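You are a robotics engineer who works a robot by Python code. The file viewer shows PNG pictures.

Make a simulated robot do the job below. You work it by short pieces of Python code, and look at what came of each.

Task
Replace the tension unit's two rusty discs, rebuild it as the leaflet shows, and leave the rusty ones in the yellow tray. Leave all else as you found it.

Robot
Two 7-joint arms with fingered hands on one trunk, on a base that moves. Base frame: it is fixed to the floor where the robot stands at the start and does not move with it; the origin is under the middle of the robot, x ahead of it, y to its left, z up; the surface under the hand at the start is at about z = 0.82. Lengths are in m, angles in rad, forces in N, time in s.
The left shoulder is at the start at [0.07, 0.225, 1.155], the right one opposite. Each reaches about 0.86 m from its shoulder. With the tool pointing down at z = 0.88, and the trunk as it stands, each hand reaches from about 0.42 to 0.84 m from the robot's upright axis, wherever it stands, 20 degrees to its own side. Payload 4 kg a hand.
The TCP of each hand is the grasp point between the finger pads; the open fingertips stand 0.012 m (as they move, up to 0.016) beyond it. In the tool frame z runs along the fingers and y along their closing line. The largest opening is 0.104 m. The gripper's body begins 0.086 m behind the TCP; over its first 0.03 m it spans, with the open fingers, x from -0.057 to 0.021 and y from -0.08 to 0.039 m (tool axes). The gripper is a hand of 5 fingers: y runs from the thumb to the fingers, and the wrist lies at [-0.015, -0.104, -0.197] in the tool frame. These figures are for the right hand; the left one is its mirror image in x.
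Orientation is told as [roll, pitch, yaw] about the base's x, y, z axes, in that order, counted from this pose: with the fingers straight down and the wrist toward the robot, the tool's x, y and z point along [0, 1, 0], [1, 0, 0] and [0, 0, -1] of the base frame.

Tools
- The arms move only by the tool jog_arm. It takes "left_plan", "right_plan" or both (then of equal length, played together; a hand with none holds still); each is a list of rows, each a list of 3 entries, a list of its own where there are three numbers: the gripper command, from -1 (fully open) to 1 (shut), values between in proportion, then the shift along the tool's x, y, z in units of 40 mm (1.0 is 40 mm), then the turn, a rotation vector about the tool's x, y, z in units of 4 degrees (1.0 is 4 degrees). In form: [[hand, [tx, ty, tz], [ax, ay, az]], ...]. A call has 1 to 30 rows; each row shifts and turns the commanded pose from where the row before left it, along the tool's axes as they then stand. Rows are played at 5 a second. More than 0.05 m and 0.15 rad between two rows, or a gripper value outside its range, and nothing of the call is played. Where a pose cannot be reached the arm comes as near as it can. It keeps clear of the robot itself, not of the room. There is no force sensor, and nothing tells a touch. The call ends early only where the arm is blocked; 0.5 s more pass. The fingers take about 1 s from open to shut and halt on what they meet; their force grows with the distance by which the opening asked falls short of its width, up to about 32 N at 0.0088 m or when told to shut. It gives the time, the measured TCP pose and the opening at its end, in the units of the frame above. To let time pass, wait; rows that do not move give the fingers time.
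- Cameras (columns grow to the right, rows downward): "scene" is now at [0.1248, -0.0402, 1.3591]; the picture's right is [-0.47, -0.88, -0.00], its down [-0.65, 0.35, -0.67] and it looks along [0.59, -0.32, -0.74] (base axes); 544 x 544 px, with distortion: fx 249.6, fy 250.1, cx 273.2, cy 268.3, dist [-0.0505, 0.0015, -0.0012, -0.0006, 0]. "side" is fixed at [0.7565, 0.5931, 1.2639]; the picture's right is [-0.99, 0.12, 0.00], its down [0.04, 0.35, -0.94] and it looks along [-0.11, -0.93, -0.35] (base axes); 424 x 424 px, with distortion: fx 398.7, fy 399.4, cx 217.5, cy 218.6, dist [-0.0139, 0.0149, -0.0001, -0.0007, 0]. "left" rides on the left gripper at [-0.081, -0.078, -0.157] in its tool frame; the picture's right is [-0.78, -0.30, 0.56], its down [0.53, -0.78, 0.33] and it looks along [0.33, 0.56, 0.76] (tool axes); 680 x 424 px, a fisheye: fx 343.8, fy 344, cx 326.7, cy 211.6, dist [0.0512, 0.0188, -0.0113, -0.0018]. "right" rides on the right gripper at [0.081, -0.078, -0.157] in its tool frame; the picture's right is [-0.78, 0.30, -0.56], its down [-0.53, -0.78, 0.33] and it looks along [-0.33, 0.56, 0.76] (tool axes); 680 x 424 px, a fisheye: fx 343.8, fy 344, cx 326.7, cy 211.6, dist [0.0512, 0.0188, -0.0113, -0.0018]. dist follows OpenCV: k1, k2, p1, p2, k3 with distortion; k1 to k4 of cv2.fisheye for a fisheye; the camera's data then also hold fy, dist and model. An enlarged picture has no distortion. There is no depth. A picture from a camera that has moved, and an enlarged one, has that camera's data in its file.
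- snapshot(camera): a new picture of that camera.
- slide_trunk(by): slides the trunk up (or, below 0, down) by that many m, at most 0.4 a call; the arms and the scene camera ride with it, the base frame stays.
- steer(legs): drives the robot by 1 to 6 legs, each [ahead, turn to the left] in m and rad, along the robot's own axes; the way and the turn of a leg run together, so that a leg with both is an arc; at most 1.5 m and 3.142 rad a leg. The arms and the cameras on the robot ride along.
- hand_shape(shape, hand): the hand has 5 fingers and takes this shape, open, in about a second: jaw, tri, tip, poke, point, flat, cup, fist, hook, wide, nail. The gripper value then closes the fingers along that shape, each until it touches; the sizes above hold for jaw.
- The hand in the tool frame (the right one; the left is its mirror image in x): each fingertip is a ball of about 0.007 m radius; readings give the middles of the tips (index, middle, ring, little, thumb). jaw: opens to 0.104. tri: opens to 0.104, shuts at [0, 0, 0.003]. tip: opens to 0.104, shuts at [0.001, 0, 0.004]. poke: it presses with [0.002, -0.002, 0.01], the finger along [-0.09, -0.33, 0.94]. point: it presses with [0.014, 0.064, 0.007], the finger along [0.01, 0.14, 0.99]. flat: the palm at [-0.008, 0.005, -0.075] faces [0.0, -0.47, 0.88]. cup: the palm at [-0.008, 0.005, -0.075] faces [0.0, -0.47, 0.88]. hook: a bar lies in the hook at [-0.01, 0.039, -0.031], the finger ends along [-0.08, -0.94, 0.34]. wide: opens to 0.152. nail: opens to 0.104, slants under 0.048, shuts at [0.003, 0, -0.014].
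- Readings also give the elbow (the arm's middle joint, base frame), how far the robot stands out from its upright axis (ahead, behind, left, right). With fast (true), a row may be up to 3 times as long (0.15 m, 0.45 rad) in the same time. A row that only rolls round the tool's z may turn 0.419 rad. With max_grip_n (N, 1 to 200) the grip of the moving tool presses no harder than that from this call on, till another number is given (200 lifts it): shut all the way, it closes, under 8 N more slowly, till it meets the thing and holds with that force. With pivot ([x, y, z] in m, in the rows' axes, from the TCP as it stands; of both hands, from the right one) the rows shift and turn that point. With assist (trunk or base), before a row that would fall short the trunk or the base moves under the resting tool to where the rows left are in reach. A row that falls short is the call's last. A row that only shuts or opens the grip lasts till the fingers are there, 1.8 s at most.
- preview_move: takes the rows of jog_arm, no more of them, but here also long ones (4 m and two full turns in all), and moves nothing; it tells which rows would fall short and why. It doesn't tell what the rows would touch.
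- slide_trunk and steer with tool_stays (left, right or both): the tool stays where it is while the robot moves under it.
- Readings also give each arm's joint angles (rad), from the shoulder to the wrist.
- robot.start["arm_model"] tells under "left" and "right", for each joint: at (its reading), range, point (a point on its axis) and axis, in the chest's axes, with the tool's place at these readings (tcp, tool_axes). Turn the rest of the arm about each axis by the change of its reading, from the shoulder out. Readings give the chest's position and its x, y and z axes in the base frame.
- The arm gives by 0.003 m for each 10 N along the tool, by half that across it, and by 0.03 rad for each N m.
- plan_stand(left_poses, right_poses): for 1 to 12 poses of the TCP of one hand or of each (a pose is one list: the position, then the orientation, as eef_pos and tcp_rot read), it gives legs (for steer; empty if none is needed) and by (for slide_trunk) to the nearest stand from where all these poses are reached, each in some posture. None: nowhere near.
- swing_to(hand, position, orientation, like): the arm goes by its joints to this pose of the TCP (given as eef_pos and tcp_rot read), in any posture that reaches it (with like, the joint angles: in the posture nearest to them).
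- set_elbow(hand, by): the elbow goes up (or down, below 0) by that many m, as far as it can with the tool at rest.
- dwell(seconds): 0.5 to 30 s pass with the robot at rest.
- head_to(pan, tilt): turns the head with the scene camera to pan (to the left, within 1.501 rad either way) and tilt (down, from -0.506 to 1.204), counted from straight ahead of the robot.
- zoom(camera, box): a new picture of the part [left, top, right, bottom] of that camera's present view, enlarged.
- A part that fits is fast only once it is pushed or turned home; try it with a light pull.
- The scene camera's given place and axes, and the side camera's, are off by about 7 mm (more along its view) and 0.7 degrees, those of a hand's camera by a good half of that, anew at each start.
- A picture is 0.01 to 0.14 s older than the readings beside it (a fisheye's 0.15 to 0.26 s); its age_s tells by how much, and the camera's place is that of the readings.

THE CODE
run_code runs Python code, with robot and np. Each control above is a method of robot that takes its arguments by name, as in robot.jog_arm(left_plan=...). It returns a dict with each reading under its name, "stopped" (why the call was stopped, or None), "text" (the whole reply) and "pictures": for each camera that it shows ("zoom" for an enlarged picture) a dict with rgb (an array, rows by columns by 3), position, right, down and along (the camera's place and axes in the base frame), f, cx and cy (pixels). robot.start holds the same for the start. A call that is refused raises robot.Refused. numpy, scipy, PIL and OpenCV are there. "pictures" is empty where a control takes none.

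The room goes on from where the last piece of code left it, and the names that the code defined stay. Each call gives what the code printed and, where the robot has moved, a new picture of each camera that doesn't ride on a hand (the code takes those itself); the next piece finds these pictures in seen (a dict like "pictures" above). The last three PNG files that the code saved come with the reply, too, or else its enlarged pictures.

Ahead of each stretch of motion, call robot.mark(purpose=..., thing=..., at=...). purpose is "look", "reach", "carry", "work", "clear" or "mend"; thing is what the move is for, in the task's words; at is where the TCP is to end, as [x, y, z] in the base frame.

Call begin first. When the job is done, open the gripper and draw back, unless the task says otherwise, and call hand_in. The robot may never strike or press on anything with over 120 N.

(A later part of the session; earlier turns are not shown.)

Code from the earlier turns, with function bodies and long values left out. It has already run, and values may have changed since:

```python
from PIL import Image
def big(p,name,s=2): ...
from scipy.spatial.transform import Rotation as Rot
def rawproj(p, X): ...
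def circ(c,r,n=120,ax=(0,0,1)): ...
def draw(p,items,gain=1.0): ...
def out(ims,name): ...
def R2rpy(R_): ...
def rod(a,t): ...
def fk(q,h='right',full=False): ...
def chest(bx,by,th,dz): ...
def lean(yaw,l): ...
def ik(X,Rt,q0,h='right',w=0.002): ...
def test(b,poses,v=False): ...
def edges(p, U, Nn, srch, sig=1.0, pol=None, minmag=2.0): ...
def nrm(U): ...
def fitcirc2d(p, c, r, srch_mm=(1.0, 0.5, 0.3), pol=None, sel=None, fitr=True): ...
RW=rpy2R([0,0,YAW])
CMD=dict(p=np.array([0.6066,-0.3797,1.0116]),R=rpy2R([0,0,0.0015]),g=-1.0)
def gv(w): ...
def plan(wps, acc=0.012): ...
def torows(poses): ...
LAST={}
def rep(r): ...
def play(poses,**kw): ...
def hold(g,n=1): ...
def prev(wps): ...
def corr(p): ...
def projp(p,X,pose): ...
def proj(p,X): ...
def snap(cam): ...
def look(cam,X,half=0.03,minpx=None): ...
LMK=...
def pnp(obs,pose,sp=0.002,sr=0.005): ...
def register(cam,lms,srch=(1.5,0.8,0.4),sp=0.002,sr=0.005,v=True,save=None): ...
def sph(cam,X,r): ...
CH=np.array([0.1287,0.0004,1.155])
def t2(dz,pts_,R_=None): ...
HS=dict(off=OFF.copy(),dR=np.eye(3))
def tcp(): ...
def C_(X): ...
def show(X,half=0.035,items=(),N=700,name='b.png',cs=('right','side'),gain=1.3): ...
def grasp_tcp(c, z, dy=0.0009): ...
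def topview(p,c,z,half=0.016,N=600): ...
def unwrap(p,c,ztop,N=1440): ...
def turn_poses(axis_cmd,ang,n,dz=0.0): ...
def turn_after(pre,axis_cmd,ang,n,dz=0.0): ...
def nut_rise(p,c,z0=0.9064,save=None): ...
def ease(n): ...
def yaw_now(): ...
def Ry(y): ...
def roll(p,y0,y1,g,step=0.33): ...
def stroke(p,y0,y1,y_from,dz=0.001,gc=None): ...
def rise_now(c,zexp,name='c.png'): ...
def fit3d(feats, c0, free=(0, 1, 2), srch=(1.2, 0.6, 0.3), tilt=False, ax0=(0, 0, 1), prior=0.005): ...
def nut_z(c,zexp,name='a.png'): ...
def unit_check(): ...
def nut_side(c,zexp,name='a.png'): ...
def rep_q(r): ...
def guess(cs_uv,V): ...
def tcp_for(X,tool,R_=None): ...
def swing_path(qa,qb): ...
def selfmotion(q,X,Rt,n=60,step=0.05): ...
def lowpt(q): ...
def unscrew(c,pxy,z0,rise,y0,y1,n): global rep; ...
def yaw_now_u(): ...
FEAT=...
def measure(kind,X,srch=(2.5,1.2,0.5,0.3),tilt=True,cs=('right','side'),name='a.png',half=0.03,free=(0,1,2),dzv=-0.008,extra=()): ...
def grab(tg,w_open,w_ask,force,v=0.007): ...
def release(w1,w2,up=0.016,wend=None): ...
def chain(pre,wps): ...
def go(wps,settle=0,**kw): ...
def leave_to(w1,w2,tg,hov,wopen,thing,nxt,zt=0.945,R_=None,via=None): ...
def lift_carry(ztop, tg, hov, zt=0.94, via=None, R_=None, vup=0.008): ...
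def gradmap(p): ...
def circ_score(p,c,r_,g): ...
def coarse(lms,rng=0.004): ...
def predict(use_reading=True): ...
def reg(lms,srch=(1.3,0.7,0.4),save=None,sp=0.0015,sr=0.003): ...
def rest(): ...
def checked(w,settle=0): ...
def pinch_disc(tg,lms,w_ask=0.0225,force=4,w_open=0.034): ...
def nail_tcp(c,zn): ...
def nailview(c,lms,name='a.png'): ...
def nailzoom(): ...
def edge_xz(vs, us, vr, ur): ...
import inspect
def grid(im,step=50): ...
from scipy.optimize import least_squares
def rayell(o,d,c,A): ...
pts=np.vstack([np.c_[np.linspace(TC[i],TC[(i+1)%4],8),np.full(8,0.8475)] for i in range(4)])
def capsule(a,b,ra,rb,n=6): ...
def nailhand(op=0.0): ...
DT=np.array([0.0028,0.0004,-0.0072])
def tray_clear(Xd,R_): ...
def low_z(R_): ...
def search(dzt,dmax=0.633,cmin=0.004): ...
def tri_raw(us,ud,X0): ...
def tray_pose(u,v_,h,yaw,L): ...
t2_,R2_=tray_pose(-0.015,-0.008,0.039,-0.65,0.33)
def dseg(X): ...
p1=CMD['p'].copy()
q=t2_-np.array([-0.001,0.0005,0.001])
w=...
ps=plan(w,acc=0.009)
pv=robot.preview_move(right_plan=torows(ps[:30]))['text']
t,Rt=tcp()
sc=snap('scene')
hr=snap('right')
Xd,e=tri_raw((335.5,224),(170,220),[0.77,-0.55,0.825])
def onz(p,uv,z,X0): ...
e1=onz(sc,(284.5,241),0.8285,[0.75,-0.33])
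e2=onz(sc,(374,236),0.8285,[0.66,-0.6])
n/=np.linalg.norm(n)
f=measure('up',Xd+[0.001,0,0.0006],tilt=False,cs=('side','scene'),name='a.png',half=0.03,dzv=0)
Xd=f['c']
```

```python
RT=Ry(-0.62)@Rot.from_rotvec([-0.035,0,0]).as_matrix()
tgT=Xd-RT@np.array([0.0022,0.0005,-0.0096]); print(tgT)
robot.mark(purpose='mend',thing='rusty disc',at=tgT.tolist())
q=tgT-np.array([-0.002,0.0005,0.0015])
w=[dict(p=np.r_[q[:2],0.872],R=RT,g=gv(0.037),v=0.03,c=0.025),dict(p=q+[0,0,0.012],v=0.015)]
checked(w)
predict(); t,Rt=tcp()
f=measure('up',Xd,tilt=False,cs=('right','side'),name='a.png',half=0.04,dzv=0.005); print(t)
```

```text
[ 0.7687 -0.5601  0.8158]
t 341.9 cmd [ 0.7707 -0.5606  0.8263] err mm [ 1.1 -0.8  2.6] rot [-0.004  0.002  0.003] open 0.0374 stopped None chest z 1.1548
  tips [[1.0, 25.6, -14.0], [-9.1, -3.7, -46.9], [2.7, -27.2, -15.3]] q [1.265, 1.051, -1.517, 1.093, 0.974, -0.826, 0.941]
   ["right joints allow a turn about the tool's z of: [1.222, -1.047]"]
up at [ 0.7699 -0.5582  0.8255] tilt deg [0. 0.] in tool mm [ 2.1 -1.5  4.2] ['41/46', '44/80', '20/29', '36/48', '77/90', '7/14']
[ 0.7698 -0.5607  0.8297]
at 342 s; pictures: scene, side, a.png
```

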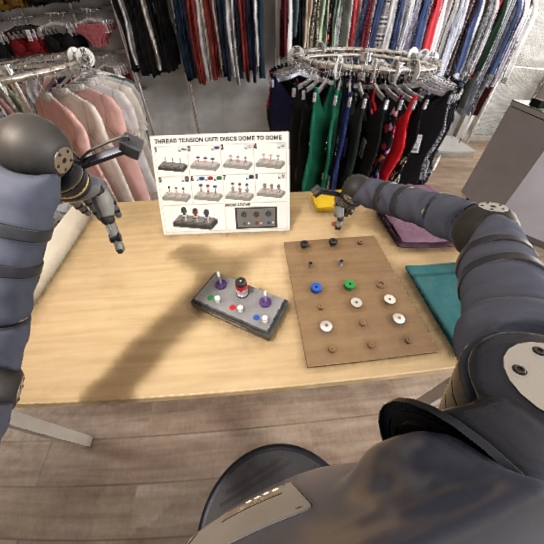

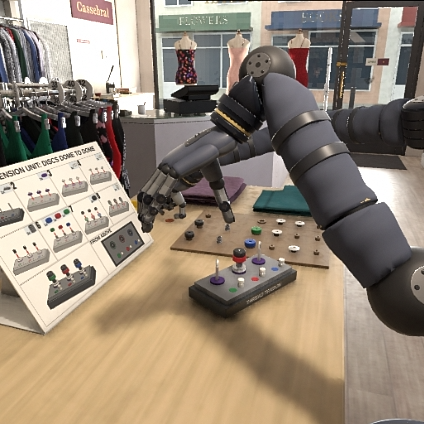

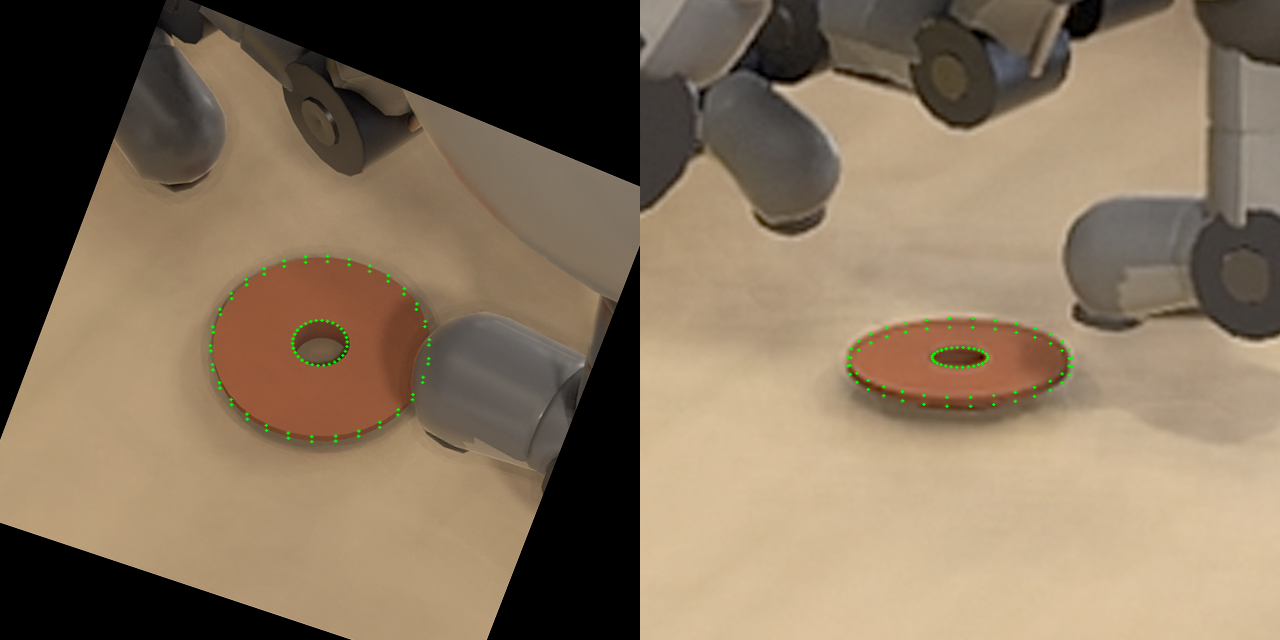

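```python
p=CMD['p']+Rt@(f['tool']-np.array([0.002,0.0004,-0.0096]))
ps=plan([dict(p=p,g=gv(0.034),v=0.006)]); play(ps); rest()
predict(); f=measure('up',Xd,tilt=False,cs=('right','side'),name='b.png',half=0.035,dzv=0.003)
t,Rt=tcp(); d=f['tool']-np.array([0.002,0.0004,-0.0096]); print(np.round(d*1000,1))
if np.abs(d).max()<0.0016:
    p=CMD['p']+Rt@(d*0.7)
    play([(p,CMD['R'],gv(0.026)),(p,CMD['R'],gv(0.014)),(p,CMD['R'],gv(0.014)),(p,CMD['R'],gv(0.014))],max_grip_n=6)
    checked([dict(p=p+[0,0,0.014],v=0.005)])
    predict(); t,Rt=tcp()
    f=measure('up',t+Rt@np.array([0.002,0.0004,-0.0082]),tilt=True,cs=('right','side'),name='a.png',half=0.03,dzv=0.0); print(LAST['right_opening'])
```

```text
t 343.4 cmd [ 0.7696 -0.5597  0.8125] err mm [1.2 0.1 2.6] rot [-0.004 -0.001  0.003] open 0.0353 stopped None chest z 1.1548
  tips [[2.2, 25.0, -14.8], [-8.8, -4.2, -46.1], [2.0, -25.5, -15.0]] q [1.237, 1.042, -1.518, 1.086, 0.956, -0.801, 0.965]
   ["right joints allow a turn about the tool's z of: [1.222, -0.349]"]
up at [ 0.771  -0.5595  0.8252] tilt deg [0. 0.] in tool mm [ 1.3  2.2 -9. ] ['48/48', '90/90', '36/36', '10/48', '23/80', '5/28']
[-0.7  1.8  0.6]
at 344 s; pictures: scene, side, b.png
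```

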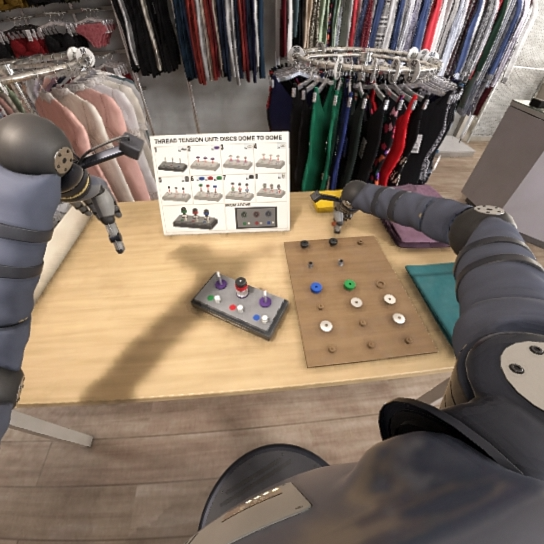

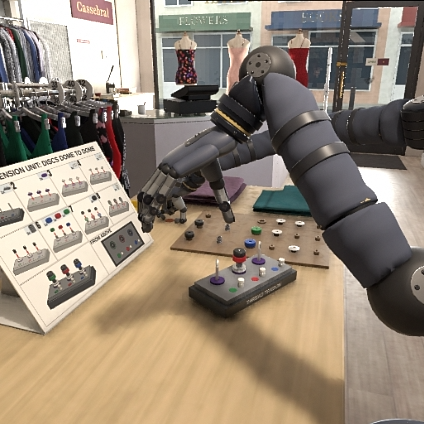

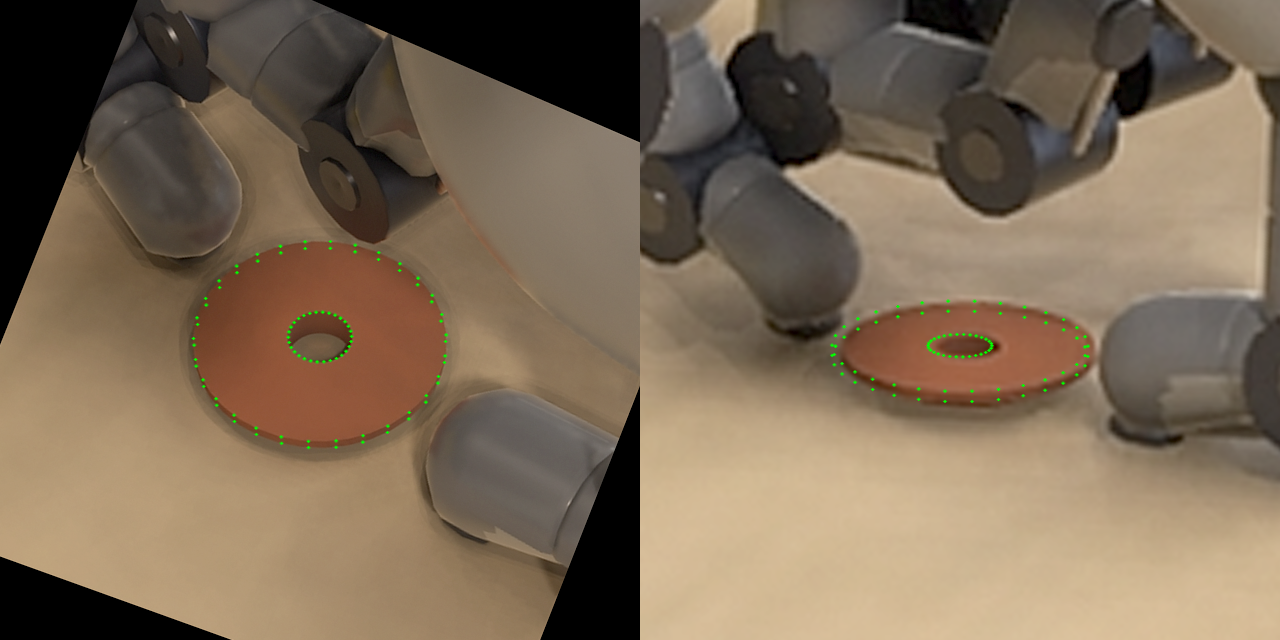

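```python
p=CMD['p']+Rt@np.array([-0.0002,0.0008,0.0004])
play([(p,CMD['R'],gv(0.026)),(p,CMD['R'],gv(0.014)),(p,CMD['R'],gv(0.014)),(p,CMD['R'],gv(0.014))],max_grip_n=6)
checked([dict(p=p+[0,0,0.014],v=0.005)])
predict(); t,Rt=tcp()
f=measure('up',t+Rt@np.array([0.002,0.0004,-0.0085]),tilt=True,cs=('right','side'),name='a.png',half=0.03,dzv=0.0); print(LAST['right_opening'])
```

```text
t 345.8 cmd [ 0.7701 -0.5603  0.8121] err mm [-0.8  0.4  3. ] rot [-0.004 -0.001  0.003] open 0.0212 stopped None chest z 1.1548
  tips [[2.3, 18.2, -13.6], [-8.9, -3.1, -54.7], [2.9, -17.4, -14.9]] q [1.237, 1.044, -1.517, 1.082, 0.96, -0.799, 0.96]
   ["right joints allow a turn about the tool's z of: [1.222, -0.349]"]
t 347.0 cmd [ 0.7701 -0.5603  0.8261] err mm [0.5 0.6 2.1] rot [-0.005 -0.     0.001] open 0.0215 stopped None chest z 1.1548
  tips [[2.3, 18.2, -13.6], [-8.4, -3.1, -54.5], [2.9, -17.4, -14.9]] q [1.257, 1.056, -1.506, 1.107, 0.963, -0.831, 0.951]
   ["right joints allow a turn about the tool's z of: [1.222, -1.047]"]
up at [ 0.7698 -0.5567  0.8396] tilt deg [-1.9  1.1] in tool mm [  3.1  -0.3 -10.2] ['27/40', '85/90', '19/24', '18/33', '62/90', '10/28']
0.0215
at 348 s; pictures: scene, side, a.png
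```

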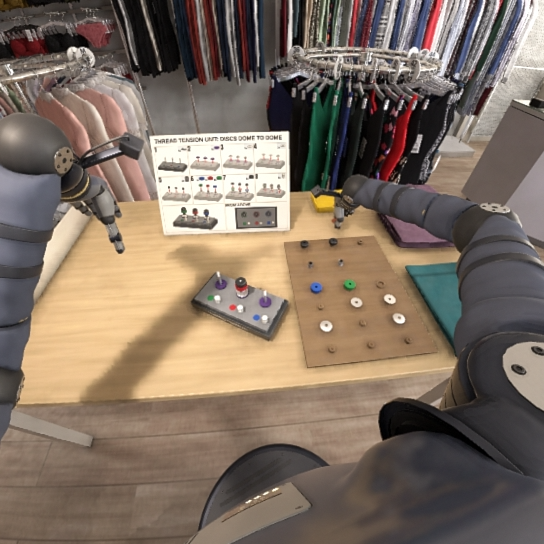

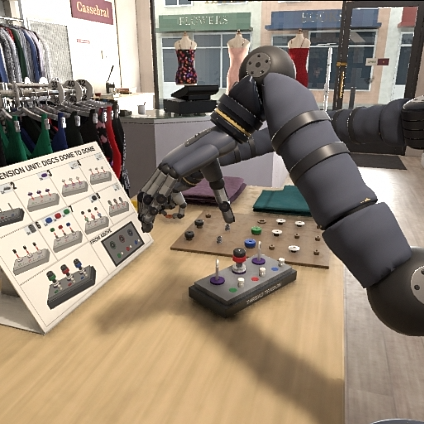

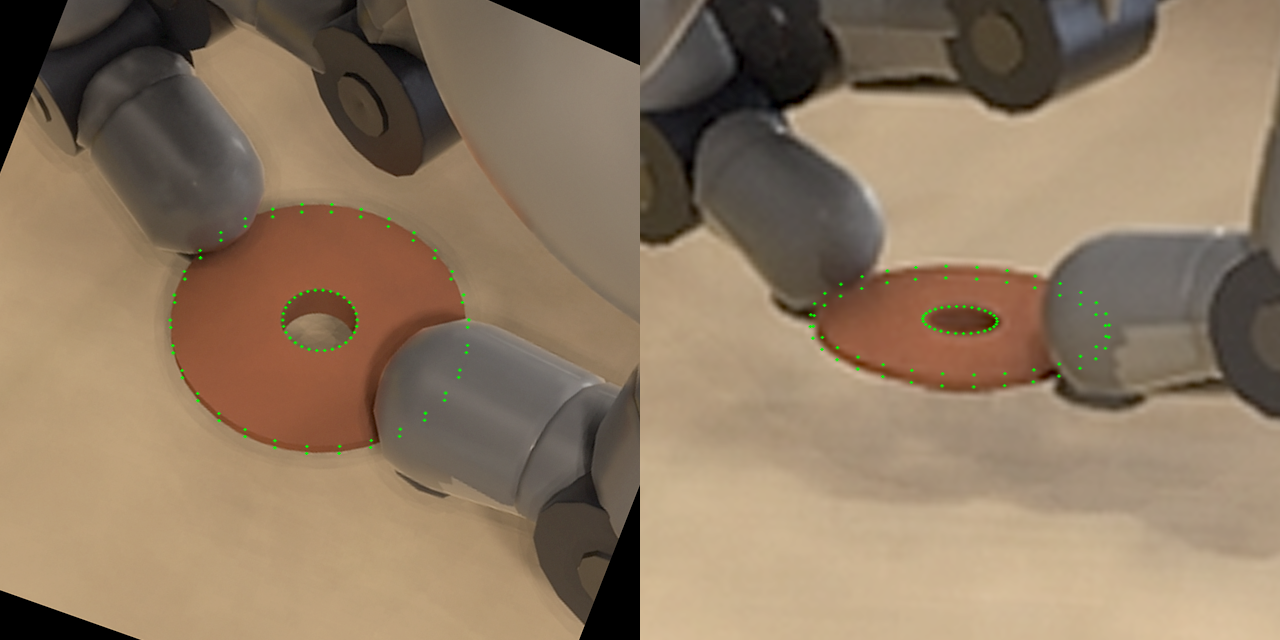

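```python
t1b,R1b=tray_pose(-0.012,0.032,0.036,-0.6,0.29)
robot.mark(purpose='carry',thing='rusty disc',at=t1b.tolist())
p1=CMD['p'].copy(); q=t1b-np.array([0.0,0.0005,0.001])
w=[dict(p=p1+[0.004,-0.001,0.048],v=0.02,c=0.025),dict(p=q+[-0.004,0.002,0.022],R=R1b,v=0.025,c=0.018),dict(p=q,v=0.01)]
ps=plan(w,acc=0.009); print(len(ps),[round(tray_clear(p+[0,0,0.002]+R_@DT,R_),3) for p,R_,g in ps])
pv=robot.preview_move(right_plan=torows(ps[:30]))['text']; print(pv[:100]); assert pv.startswith('every')
play(ps); print(LAST['right_opening'])
if LAST['right_opening']>0.018:
    robot.mark(purpose='clear',thing='rusty disc',at=(t1b+[0,0,0.13]).tolist())
    play([(q,R1b,gv(0.028)),(q,R1b,gv(0.036)),(q,R1b,gv(0.036))])
rest(); predict(); snap('scene')
V=show(np.array([0.875,-0.62,0.845]),0.09,name='a.png',cs=('right','scene'),gain=1.1)
# reach with a higher trunk
q0=np.array(LAST['right_joint angles'])
for dz in (0.1,0.13,0.16):
    s=[]
    qq=np.array([1.3,1.04,-1.6,2.0,0.6,-1.3,1.4])
    for nm,X,yw in [('B1',(0.459,-0.29,0.843),-0.25),('B1h',(0.459,-0.29,0.93),-0.25),('B3',(0.391,-0.457,0.843),-0.25),('B3h',(0.391,-0.457,0.93),-0.25),('C2',(0.476,-0.395,0.843),-0.25),('NG',(0.685,-0.48,0.848),-0.25),('B',(0.572,-0.189,0.93),-0.25),('G',(0.675,-0.113,0.865),-0.25),('Gpi',(0.675,-0.113,0.904),3.1)]:
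        q_,e,m=ik(np.array(X)-CH-[0,0,dz],Ry(yw),qq if yw<1 else np.array([1.3,0.7,-1.6,0.6,0.6,-1.3,-1.5])); s.append('%s e%.0f m%.2f'%(nm,e*1000,m))
    print(dz,s)
```

```text
tcp [ 0.8802 -0.5937  0.8544] wrist 0.634 clear 0.0026 cam [ 0.825 -0.462  0.984]
11 [np.float64(0.024), np.float64(0.028), np.float64(0.036), np.float64(0.041), np.float64(0.038), np.float64(0.038), np.float64(0.031), np.float64(0.025), np.float64(0.017), np.float64(0.008), np.float64(0.004)]
every row is in reach
right fingertips at the last pose, as now bent (base frame): [[0.892, -0.599, 
t 350.2 cmd [ 0.8802 -0.5942  0.8534] err mm [-0.7  1.6  1.5] rot [ 0.004 -0.003  0.004] open 0.0209 stopped None chest z 1.1551
  tips [[3.5, 18.1, -13.6], [-8.7, -3.1, -55.9], [2.0, -17.9, -14.9]] q [1.283, 0.705, -1.445, 0.452, 0.983, -0.503, 0.714]
   ["right joints allow a turn about the tool's z of: [0.349, 0.0]"]
0.0209
t 351.8 cmd [ 0.8802 -0.5942  0.8534] err mm [0.8 0.1 0.5] rot [ 0.004 -0.003  0.004] open 0.0355 stopped None chest z 1.1551
  tips [[2.5, 25.2, -14.2], [-8.8, -1.8, -46.2], [1.9, -25.6, -15.1]] q [1.285, 0.705, -1.445, 0.449, 0.986, -0.501, 0.709]
   ["right joints allow a turn about the tool's z of: [0.349, 0.0]"]
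0.1 ['B1 e0 m0.12', 'B1h e27 m0.00', 'B3 e0 m0.29', 'B3h e0 m0.11', 'C2 e0 m0.28', 'NG e0 m1.03', 'B e0 m0.22', 'G e0 m0.60', 'Gpi e0 m0.20']
0.13 ['B1 e0 m0.20', 'B1h e8 m0.00', 'B3 e0 m0.37', 'B3h e0 m0.17', 'C2 e0 m0.36', 'NG e0 m1.10', 'B e0 m0.27', 'G e0 m0.63', 'Gpi e0 m0.21']
0.16 ['B1 e0 m0.29', 'B1h e0 m0.04', 'B3 e0 m0.45', 'B3h e0 m0.23', 'C2 e0 m0.44', 'NG e0 m1.18', 'B e0 m0.33', 'G e0 m0.66', 'Gpi e0 m0.22']
at 352 s; pictures: scene, side, a.png
```

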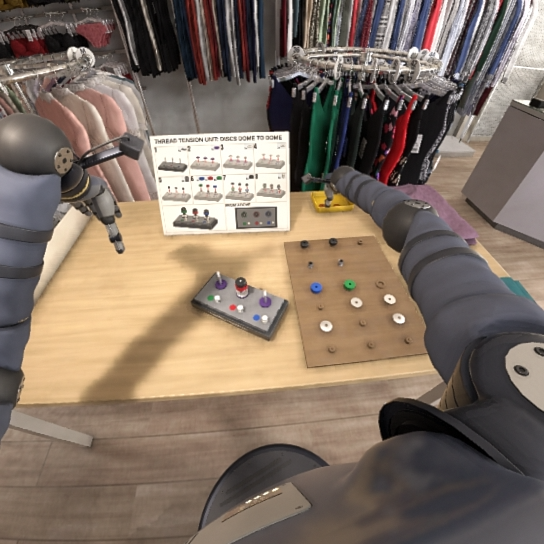

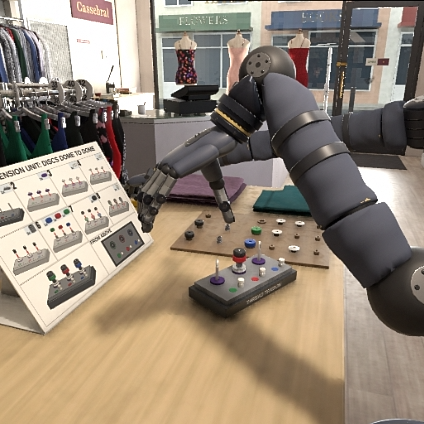

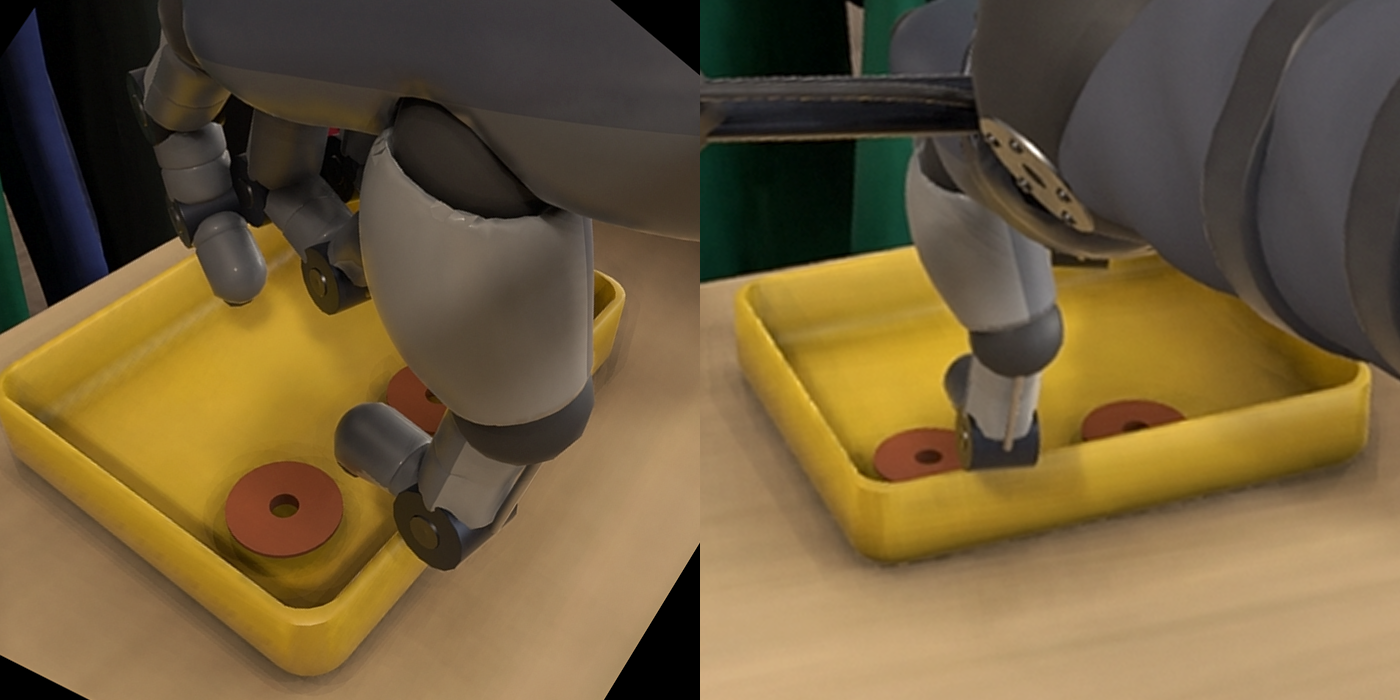

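```python
r=robot.slide_trunk(by=0.14); LAST.clear(); LAST.update(r); print(r['stopped'],r['right_eef_pos'],r['chest position'],r['right_tcp_rot'])
r=robot.hand_shape(shape='tri',hand='right'); LAST.clear(); LAST.update(r); print(r['stopped'],r['right_eef_pos'],r['right_opening'])
CMD['p']=CMD['p']+[0,0,0.14]; CMD['g']=-1.0; CH=CH+[0,0,0.14]
print(CMD['p'], np.array(r['right_eef_pos'])-CMD['p'])
print(robot.preview_move(right_plan=[[-1,[0,0,0],[0,0,0]]])['text'])
print({k:(np.round(v[0],4).tolist(),v[1:]) for k,v in LMK.items()})
```

```text
None [0.8811, -0.5936, 0.9925] [0.1284, -0.0009, 1.2943] [0.023, -0.289, -0.603]
None [0.88, -0.5929, 0.9944] 0.1003
[ 0.8802 -0.5942  0.9934] [-0.0002  0.0013  0.001 ]
every row is in reach
right fingertips at the last pose, as now bent (base frame): [[0.93, -0.618, 1.007], [0.92, -0.631, 1.007], [0.847, -0.603, 1.045], [0.838, -0.61, 1.051], [0.835, -0.561, 0.976]]
{'G': ([0.6751, -0.1134, 0.9066], (0.002, None)), 'R': ([0.6236, -0.1511, 0.9066], (0.002, (-1, -1, -1))), 'B': ([0.5721, -0.1888, 0.9066], (0.002, None)), 'g': ([0.6481, -0.0764, 0.8565], (0.008, None)), 'r': ([0.5966, -0.1141, 0.8566], (0.008, None)), 'b': ([0.5451, -0.1519, 0.8565], (0.008, None)), 'R1': ([0.5624, -0.3328, 0.8332], (0.0129, None)), 'R2': ([0.5285, -0.4162, 0.8332], (0.0129, None)), 'R3': ([0.4945, -0.4996, 0.8331], (0.0129, None)), 'dB1': ([0.459, -0.2904, 0.8377], (0.014, (-1, -1, -1))), 'dB3': ([0.3909, -0.4573, 0.8377], (0.014, (-1, -1, -1))), 'H1': ([0.7178, -0.3962, 0.8381], (0.0026, (1, 1, 1))), 'H2': ([0.684, -0.4795, 0.8381], (0.0026, (1, 1, 1))), 'H3': ([0.6498, -0.5629, 0.8381], (0.0026, (1, 1, 1))), 'R1i': ([0.5624, -0.3328, 0.8332], (0.008, None)), 'capB': ([0.5629, -0.3328, 0.8432], (0.0035, None)), 'C1': ([0.5107, -0.3114, 0.8365], (0.0065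, None)), 'C1p': ([0.5107, -0.3114, 0.8405], (0.0017, None)), 'C2': ([0.4768, -0.3943, 0.8365], (0.0065, None)), 'C2p': ([0.4768, -0.3943, 0.8406], (0.0017, None)), 'C3': ([0.4428, -0.4781, 0.8365], (0.0065, None)), 'C3p': ([0.4428, -0.4781, 0.8406], (0.0017, None)), 'B2': ([0.4251, -0.3737, 0.8365], (0.0065, None)), 'B2p': ([0.4251, -0.3737, 0.8406], (0.0017, None)), 'A1': ([0.4071, -0.2692, 0.8365], (0.0065, None)), 'A1p': ([0.4071, -0.2692, 0.8405], (0.0017, None)), 'A2': ([0.3733, -0.3522, 0.8365], (0.0065, None)), 'A2p': ([0.3733, -0.3522, 0.8405], (0.0017, None)), 'A3': ([0.3391, -0.4355, 0.8365], (0.0065, None)), 'A3p': ([0.3391, -0.4355, 0.8405], (0.0017, None)), 'uC2': ([0.4757, -0.3952, 0.8405], (0.014, (-1, -1, -1)))}
at 356 s; pictures: scene, side
```

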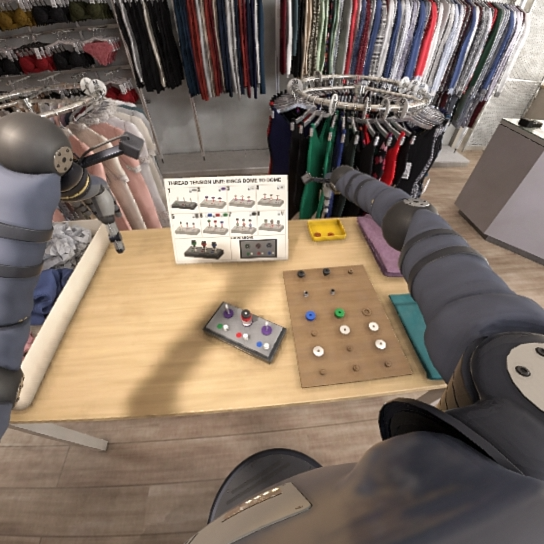

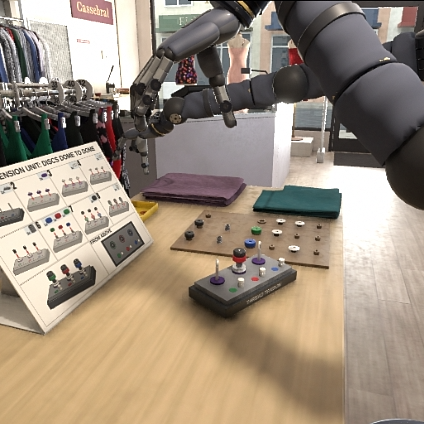

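```python
HS['off']=np.array([-0.0022,0.0007,0.0017])
cB1=LMK['dB1'][0].copy()
tg=np.r_[cB1[:2]-RW[:2,:2]@np.array([0.0003,0.0009]),0.8423]
robot.mark(purpose='reach',thing='new disc',at=tg.tolist())
q=C_(tg)
w=[dict(p=[0.62,-0.41,0.935],v=0.045,c=0.1,R=Ry(-0.33),g=gv(0.05)),dict(p=np.r_[q[:2]+[0.004,-0.002],0.885],R=RW,g=gv(0.038),v=0.045,c=0.02),dict(p=q+[0,0,0.014],v=0.015)]
checked(w)
reg(['dB1','C1','B2','A1','C1p','B2p','A1p'])
t,Rt=tcp(); print(np.round((tg-t)*1000,1))
f=measure('low',cB1,tilt=True,name='a.png',half=0.04,dzv=0.008)
```

```text
t 359.5 cmd [ 0.4602 -0.2912  0.8546] err mm [-0.3 -0.   1.4] rot [ 0.002  0.001 -0.002] open 0.0377 stopped None chest z 1.2948
  tips [[8.1, 25.8, 4.2], [-9.3, 26.0, 3.5], [-0.9, -27.8, 2.9]] q [0.78, 1.283, -1.796, 2.323, -0.059, -1.187, 1.869]
   ["right joints allow a turn about the tool's z of: [1.396, -0.873]"]
right shift mm [-0.45  0.17  0.66] rot mrad [ 0.8 -1.5 -1.2] {'dB1': 0.07, 'B2': 0.01, 'A1': 0.1, 'B2p': 0.01, 'A1p': 0.08}
  true tcp [ 0.4581 -0.2907  0.8575] off [-2.12  0.5   2.89] dR mrad [ 2.3 -2.   0.3] coarse [-0.6  0. ]
[ -0.1   0.2 -15.2]
low at [ 0.4589 -0.2903  0.8378] tilt deg [ 0.2 -0.3] in tool mm [ 0.6  0.7 19.7] ['48/48', '77/88', '35/37', '48/48', '64/90', '13/16']
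at 360 s; pictures: scene, side, a.png
```

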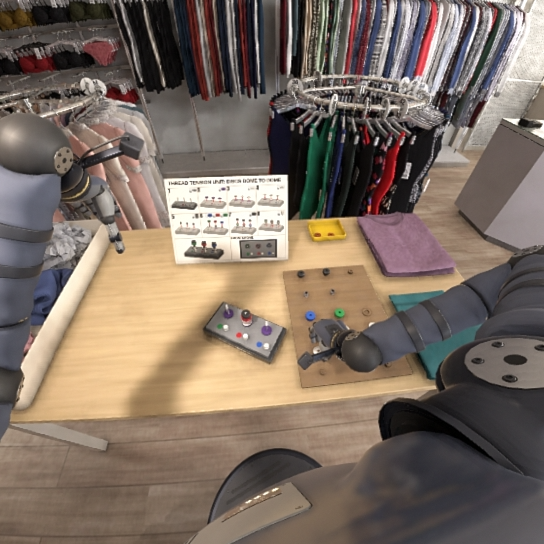

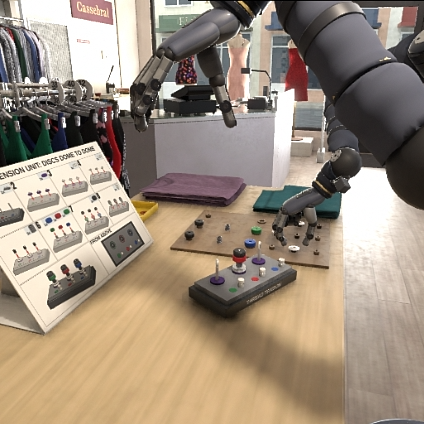

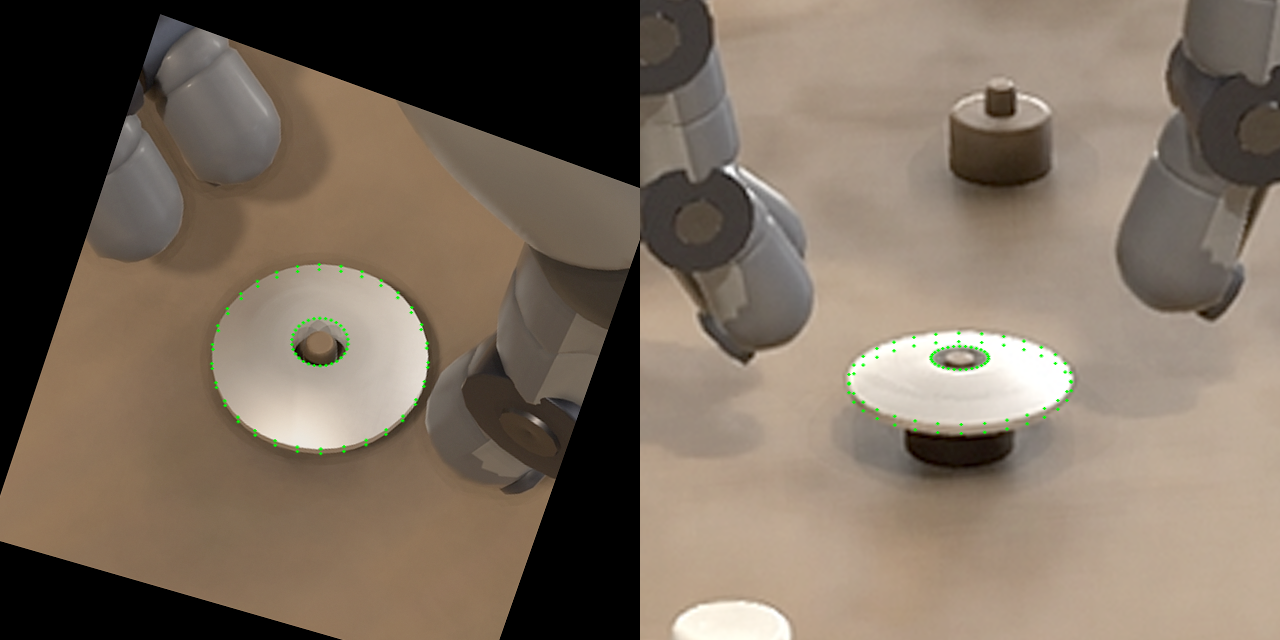

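```python
tg[2]=0.8418
pinch_disc(tg,['dB1','B2','A1','B2p','A1p'],w_ask=0.0185,force=5,w_open=0.034)
p=CMD['p'].copy()
checked([dict(p=p+[0,0,0.010],v=0.005)])
reg(['B2','A1','B2p','A1p','A2']); t,Rt=tcp()
f=measure('low',t+Rt@np.array([0.0005,0.001,0.004]),tilt=True,name='a.png',half=0.03,dzv=0.0); print(LAST['right_opening'])
```

```text
t 361.1 cmd [ 0.4601 -0.291   0.8389] err mm [0.5 0.5 1.3] rot [ 0.002  0.001 -0.002] open 0.0359 stopped None chest z 1.2948
  tips [[9.1, 25.0, 4.3], [-8.9, 24.3, 4.0], [-0.7, -25.4, 2.9]] q [0.75, 1.25, -1.799, 2.274, -0.093, -1.175, 1.897]
   ["right joints allow a turn about the tool's z of: [1.571, -1.047]"]
right shift mm [-0.06 -0.56 -0.42] rot mrad [ 0.9 -1.1 -1.3] {'dB1': 0.05, 'B2': 0.03, 'A1': 0.06, 'B2p': 0.04, 'A1p': 0.05}
  true tcp [ 0.4579 -0.2898  0.8412] off [-2.28  1.15  2.27] dR mrad [ 2.4 -1.6  0.2] coarse [ 0.6 -0.8]
  miss mm [ 0.2 -0.6  0.6]
t 363.5 cmd [ 0.4601 -0.2915  0.8394] err mm [1.  0.1 2.2] rot [ 0.002  0.001 -0.002] open 0.0222 stopped None chest z 1.2948
  tips [[8.5, 17.5, 4.2], [-9.3, 16.8, 3.2], [0.6, -18.2, 3.3]] q [0.752, 1.257, -1.799, 2.278, -0.091, -1.171, 1.894]
   ["right joints allow a turn about the tool's z of: [1.571, -0.873]"]
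t 364.5 cmd [ 0.4601 -0.2915  0.8494] err mm [-0.3  0.1  1. ] rot [ 0.002  0.001 -0.002] open 0.0174 stopped None chest z 1.2947
  tips [[9.0, 14.1, 3.5], [-8.9, 14.9, 3.8], [0.3, -15.1, 1.5]] q [0.761, 1.272, -1.789, 2.302, -0.072, -1.178, 1.878]
   ["right joints allow a turn about the tool's z of: [1.571, -0.873]"]
right shift mm [-0.22 -0.66 -0.69] rot mrad [ 0.1  0.6 -0.5] {'B2': 0.03, 'A1': 0.03, 'B2p': 0.03, 'A1p': 0.03}
  true tcp [ 0.4582 -0.2911  0.8509] off [-1.91  0.36  1.51] dR mrad [1.6 0.1 1. ] coarse [-0.8 -0.4]
low at [ 0.4589 -0.2902  0.8464] tilt deg [-0.  -4.5] in tool mm [1.  0.4 4.5] ['6/8', '16/19', '4/4', '9/17', '31/50', '7/20']
0.0186
at 365 s; pictures: scene, side, a.png
```

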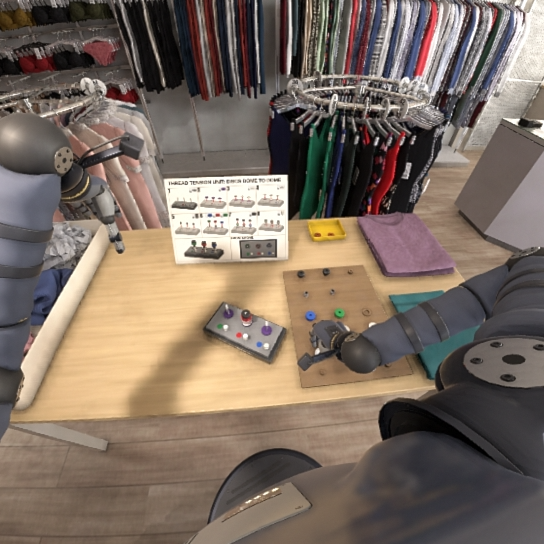

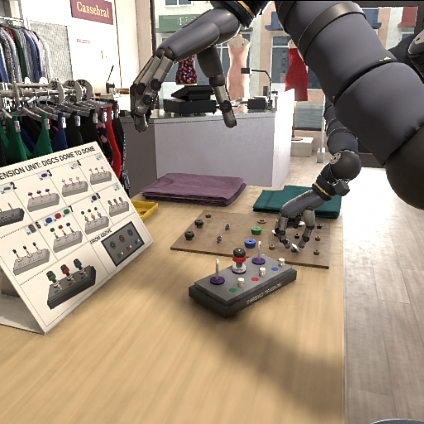

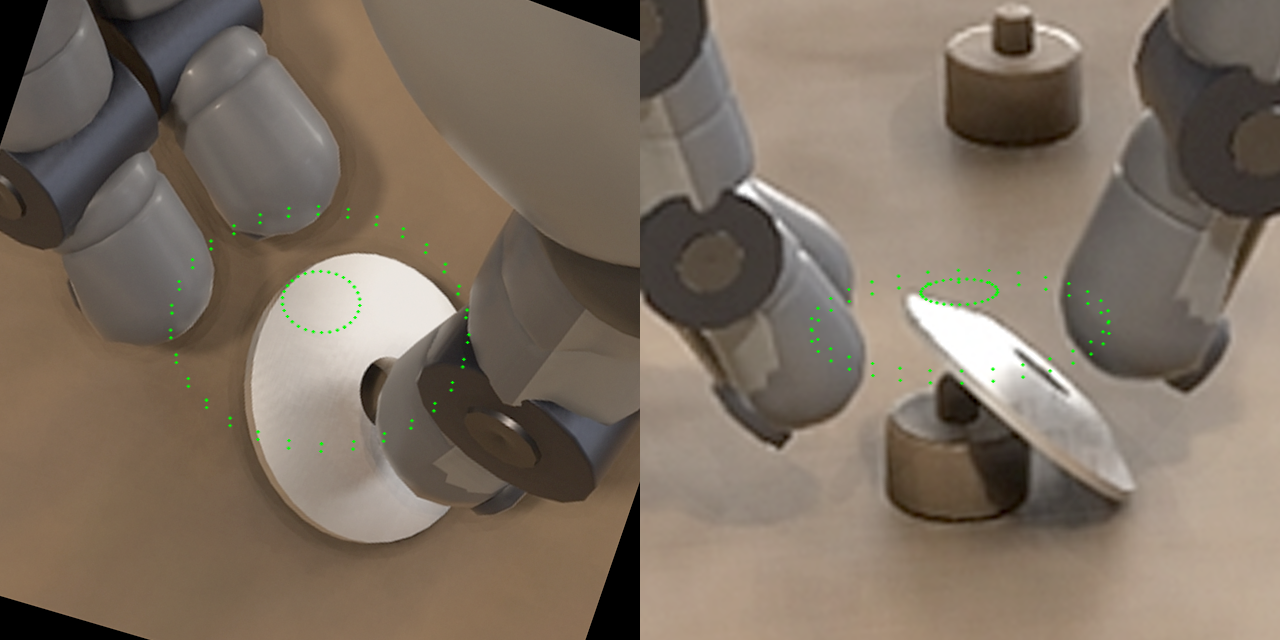

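```python
snap('scene')
X0=np.array([0.451,-0.289,0.839])
V=show(X0,0.025,name='a.png',cs=('right','side','scene'),gain=1.0,N=600)
im=np.array(Image.open('a.png')); Image.fromarray(grid(np.ascontiguousarray(np.pad(im,((0,im.shape[1]-im.shape[0]),(0,0),(0,0)))))[:600]).save('a.png')
```

```text
at 365 s; pictures: a.png
```

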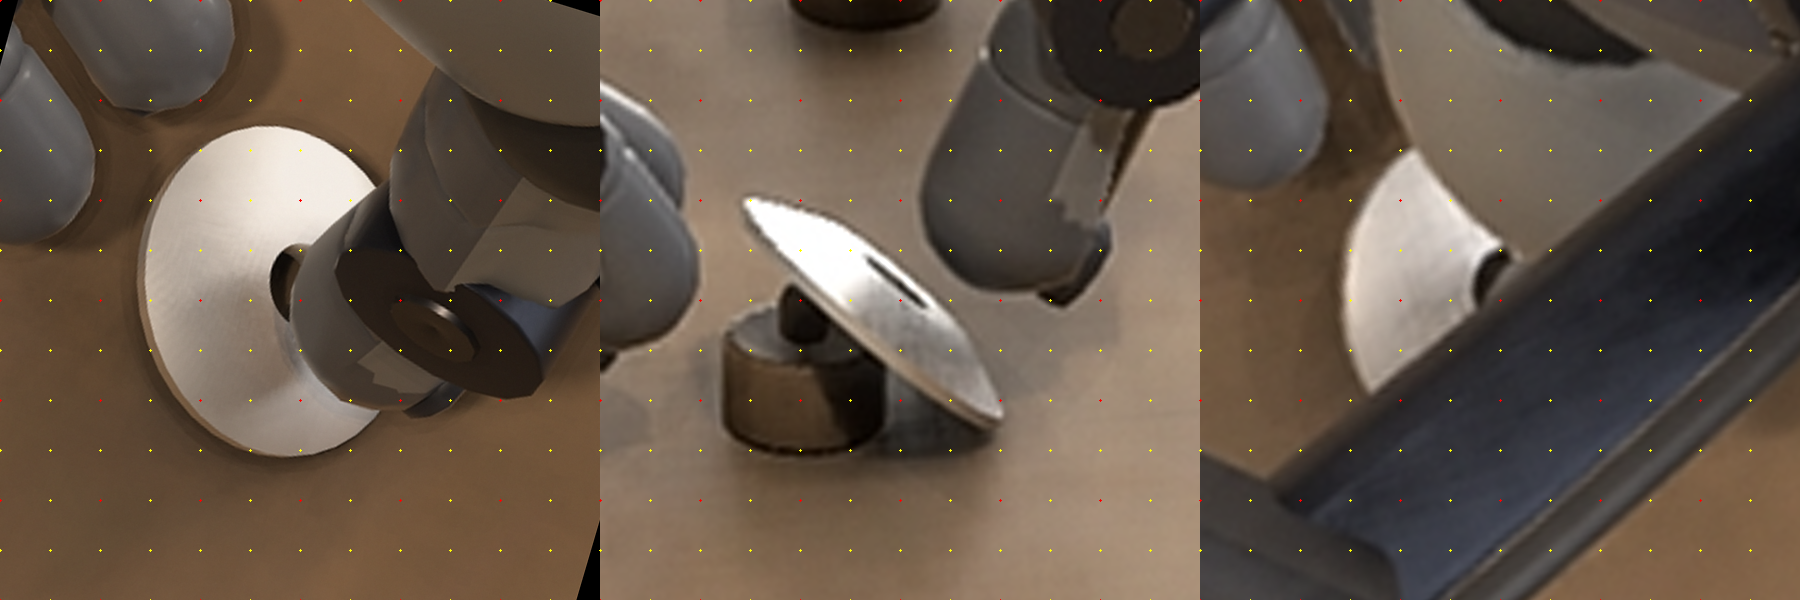

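```python
def fit_disc(obsl,c0,n0):
    def res(x):
        n=Rot.from_rotvec([x[3],x[4],0]).apply([0,0,1]); c=c0+x[:3]/1000; r=[]
        for p,dz,rad,U in obsl:
            Q=proj(p,circ(c+n*dz,rad,720,n)); ppm=p['f']/np.linalg.norm(c-corr(p)[0])/1000
            r+=[np.linalg.norm(Q-np.array(u),axis=1).min()/ppm for u in U]
        return r
    s=least_squares(res,np.r_[0,0,0,n0],diff_step=None,x_scale=[1,1,1,.05,.05],loss='soft_l1',f_scale=0.15,jac='3-point'); x=s.x
    return c0+x[:3]/1000,Rot.from_rotvec([x[3],x[4],0]).apply([0,0,1]),np.round(s.fun,2)
ol=[(V['right'],0,.014,[(268,126),(215,137),(175,170),(152,220),(146,275),(155,335),(185,395),(290,456),(350,440),(378,412),(330,143),(375,183)]),
    (V['right'],.0028,.0036,[(297,244),(275,265),(271,290),(288,320)]),
    (V['side'],0,.014,[(145,203),(403,413)]),(V['side'],.0028,.0036,[(266,256),(326,308)]),
    (V['side'],-.0012,.014,[(170,255),(230,318),(300,375),(360,415),(390,428)])]
cD,nD,e=fit_disc(ol,np.array([0.452,-0.29,0.8385]),[0,-0.7]); print(cD,nD,np.degrees(np.arccos(nD[2])),np.arctan2(nD[1],nD[0]),e)
low=circ(cD-nD*0.0012,.014,360,nD); print(low[low[:,2].argmin()],low[low[:,2].argmax()])
out([draw(V[c],[(circ(cD,.014,40,nD),(0,255,0)),(circ(cD+nD*.0028,.0036,16,nD),(0,255,0))]) for c in ('right','side')],'a.png')
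```

```text
[ 0.4528 -0.29    0.838 ] [-0.6727  0.0139  0.7398] 42.288347452039794 3.120935211696166 [0.14 0.08 0.24 0.1  0.07 0.04 0.07 0.08 0.15 0.06 0.02 0.08 0.17 0.19 0.02 0.   0.05 0.02 0.01 0.14 0.25 0.13 0.1  0.05 0.13]
[ 0.4433 -0.2898  0.8276] [ 0.464  -0.2903  0.8465]
at 365 s; pictures: a.png
```

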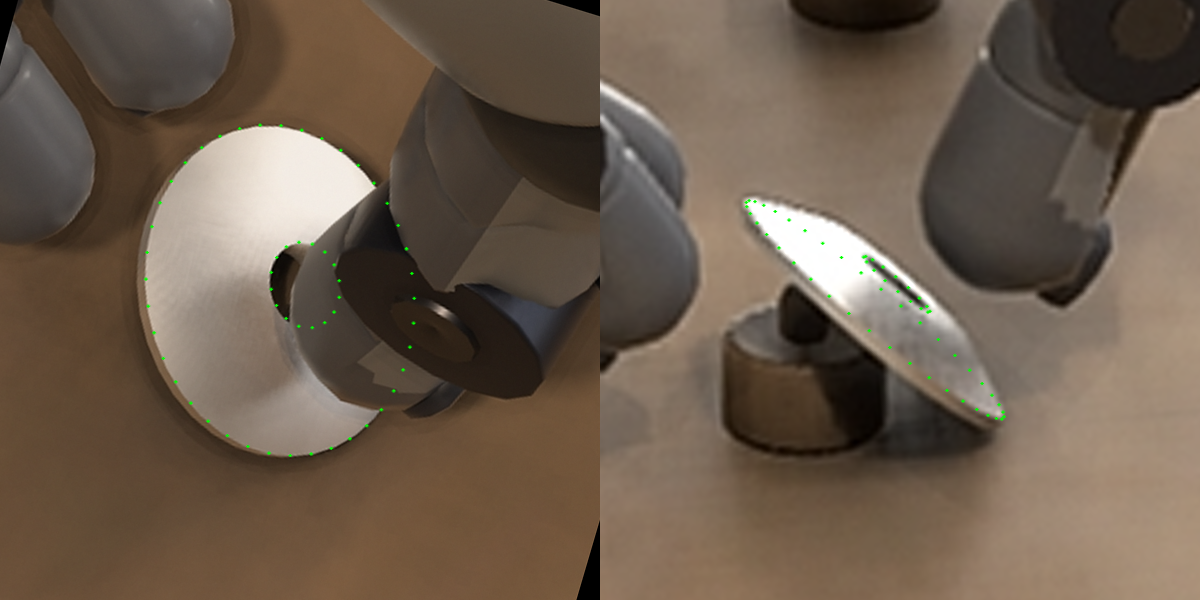

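```python
zt=-nD; yt=np.cross([0,0,1],-nD*[1,1,0]); yt/=np.linalg.norm(yt); xt=np.cross(yt,zt); RD0=np.array([xt,yt,zt]).T; print(RD0,np.linalg.det(RD0))
RD=RD0@Rot.from_rotvec([-0.035,0,0]).as_matrix()
DG=np.array([0.0022,0.0003,-0.0097])
tgD=cD-RD@DG; print(tgD,R2rpy(RD))
C,r_=nailhand(18); W=tgD+C@RD.T; print('lowest',(W[:,2]-r_).min())
q=C_(tgD); p0=CMD['p'].copy()
w1=[dict(p=p0+[0,0,0.012],v=0.012),dict(p=p0+[0.01,-0.005,0.045],v=0.025)]
w2=[dict(p=q+nD*0.04+[0,0,0.01],R=RD,g=gv(0.04),v=0.04,c=0.015),dict(p=q+nD*0.015,g=gv(0.038),v=0.015)]
prev(w1+w2+[dict(p=q,v=0.01)])
qq=np.array(LAST['right_joint angles'])
for p,R_,g in plan(w1+w2):
    qq,e,m=ik(p-CH,R_,qq); print(np.round(qq,2),round(e*1000,1),round(m,2),np.round(p+R_@[0.081,-0.078,-0.157],3))
```

```text
[[-0.7396  0.0207  0.6727]
 [ 0.0153  0.9998 -0.0139]
 [-0.6729 -0.     -0.7398]] 1.0000000000000002
[ 0.461  -0.2901  0.8323] [-0.7384 -0.0259  1.5737]
lowest 0.8324901905641074
24 rows every row is in reach
right fingertips at the last pose, as now bent (base frame): [[0.458, -0.274, 0.824], [0.472, -0.274, 0.836], [0.444, -0.299, 0.889], [0.447, -0.3, 0.902], [0.465, -0.307, 0.83]]
[-0.03  1.22 -0.89  2.32 -0.05 -1.17  1.58] 0.0 0.2 [ 0.405 -0.194  1.012]
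[-0.03  1.24 -0.86  2.35 -0.02 -1.18  1.56] 0.0 0.17 [ 0.407 -0.195  1.025]
[ 0.02  1.28 -0.86  2.39  0.05 -1.2   1.56] 0.0 0.12 [ 0.413 -0.198  1.046]
[ 0.02  1.31 -0.87  2.4   0.02 -1.17  1.53] 0.0 0.11 [ 0.405 -0.199  1.047]
[ 0.01  1.33 -0.91  2.4  -0.06 -1.11  1.49] 0.0 0.11 [ 0.388 -0.2    1.04 ]
[ 0.02  1.36 -0.96  2.4  -0.15 -1.05  1.46] 0.0 0.11 [ 0.371 -0.203  1.032]
[ 0.01  1.39 -1.    2.39 -0.25 -0.98  1.43] 0.0 0.12 [ 0.354 -0.208  1.023]
[ 0.02  1.41 -1.05  2.38 -0.35 -0.92  1.41] 0.0 0.13 [ 0.339 -0.214  1.014]
[ 0.02  1.43 -1.08  2.37 -0.44 -0.86  1.39] 0.0 0.14 [ 0.325 -0.222  1.005]
[ 0.01  1.45 -1.11  2.35 -0.54 -0.79  1.37] 0.0 0.16 [ 0.311 -0.232  0.997]
[ 0.    1.47 -1.12  2.34 -0.64 -0.73  1.36] 0.0 0.18 [ 0.3   -0.243  0.988]
[-0.    1.48 -1.14  2.31 -0.75 -0.67  1.35] 0.0 0.2 [ 0.29  -0.256  0.979]
[-0.01  1.5  -1.15  2.29 -0.86 -0.61  1.36] 0.0 0.22 [ 0.281 -0.269  0.971]
[-0.01  1.51 -1.16  2.27 -0.98 -0.55  1.37] 0.0 0.24 [ 0.274 -0.284  0.963]
[-0.01  1.52 -1.17  2.25 -1.11 -0.49  1.39] 0.0 0.27 [ 0.27  -0.299  0.956]
[-0.01  1.53 -1.17  2.22 -1.25 -0.44  1.43] 0.0 0.29 [ 0.267 -0.314  0.949]
[-0.01  1.54 -1.17  2.2  -1.41 -0.38  1.48] 0.0 0.32 [ 0.267 -0.33   0.942]
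[ 0.01  1.54 -1.18  2.17 -1.59 -0.34  1.57] 0.0 0.34 [ 0.268 -0.346  0.937]
[ 0.03  1.54 -1.19  2.15 -1.79 -0.3   1.68] 0.0 0.37 [ 0.272 -0.36   0.932]
[ 0.09  1.54 -1.24  2.13 -1.95 -0.28  1.78] 0.0 0.38 [ 0.275 -0.369  0.929]
[ 0.19  1.51 -1.35  2.1  -1.99 -0.28  1.8 ] 0.0 0.41 [ 0.277 -0.37   0.919]
[ 0.31  1.47 -1.46  2.05 -2.01 -0.28  1.83] 0.0 0.46 [ 0.285 -0.37   0.906]
[ 0.34  1.46 -1.49  2.03 -2.02 -0.28  1.84] 0.0 0.48 [ 0.287 -0.37   0.901]
at 365 s; pictures: scene, side
```

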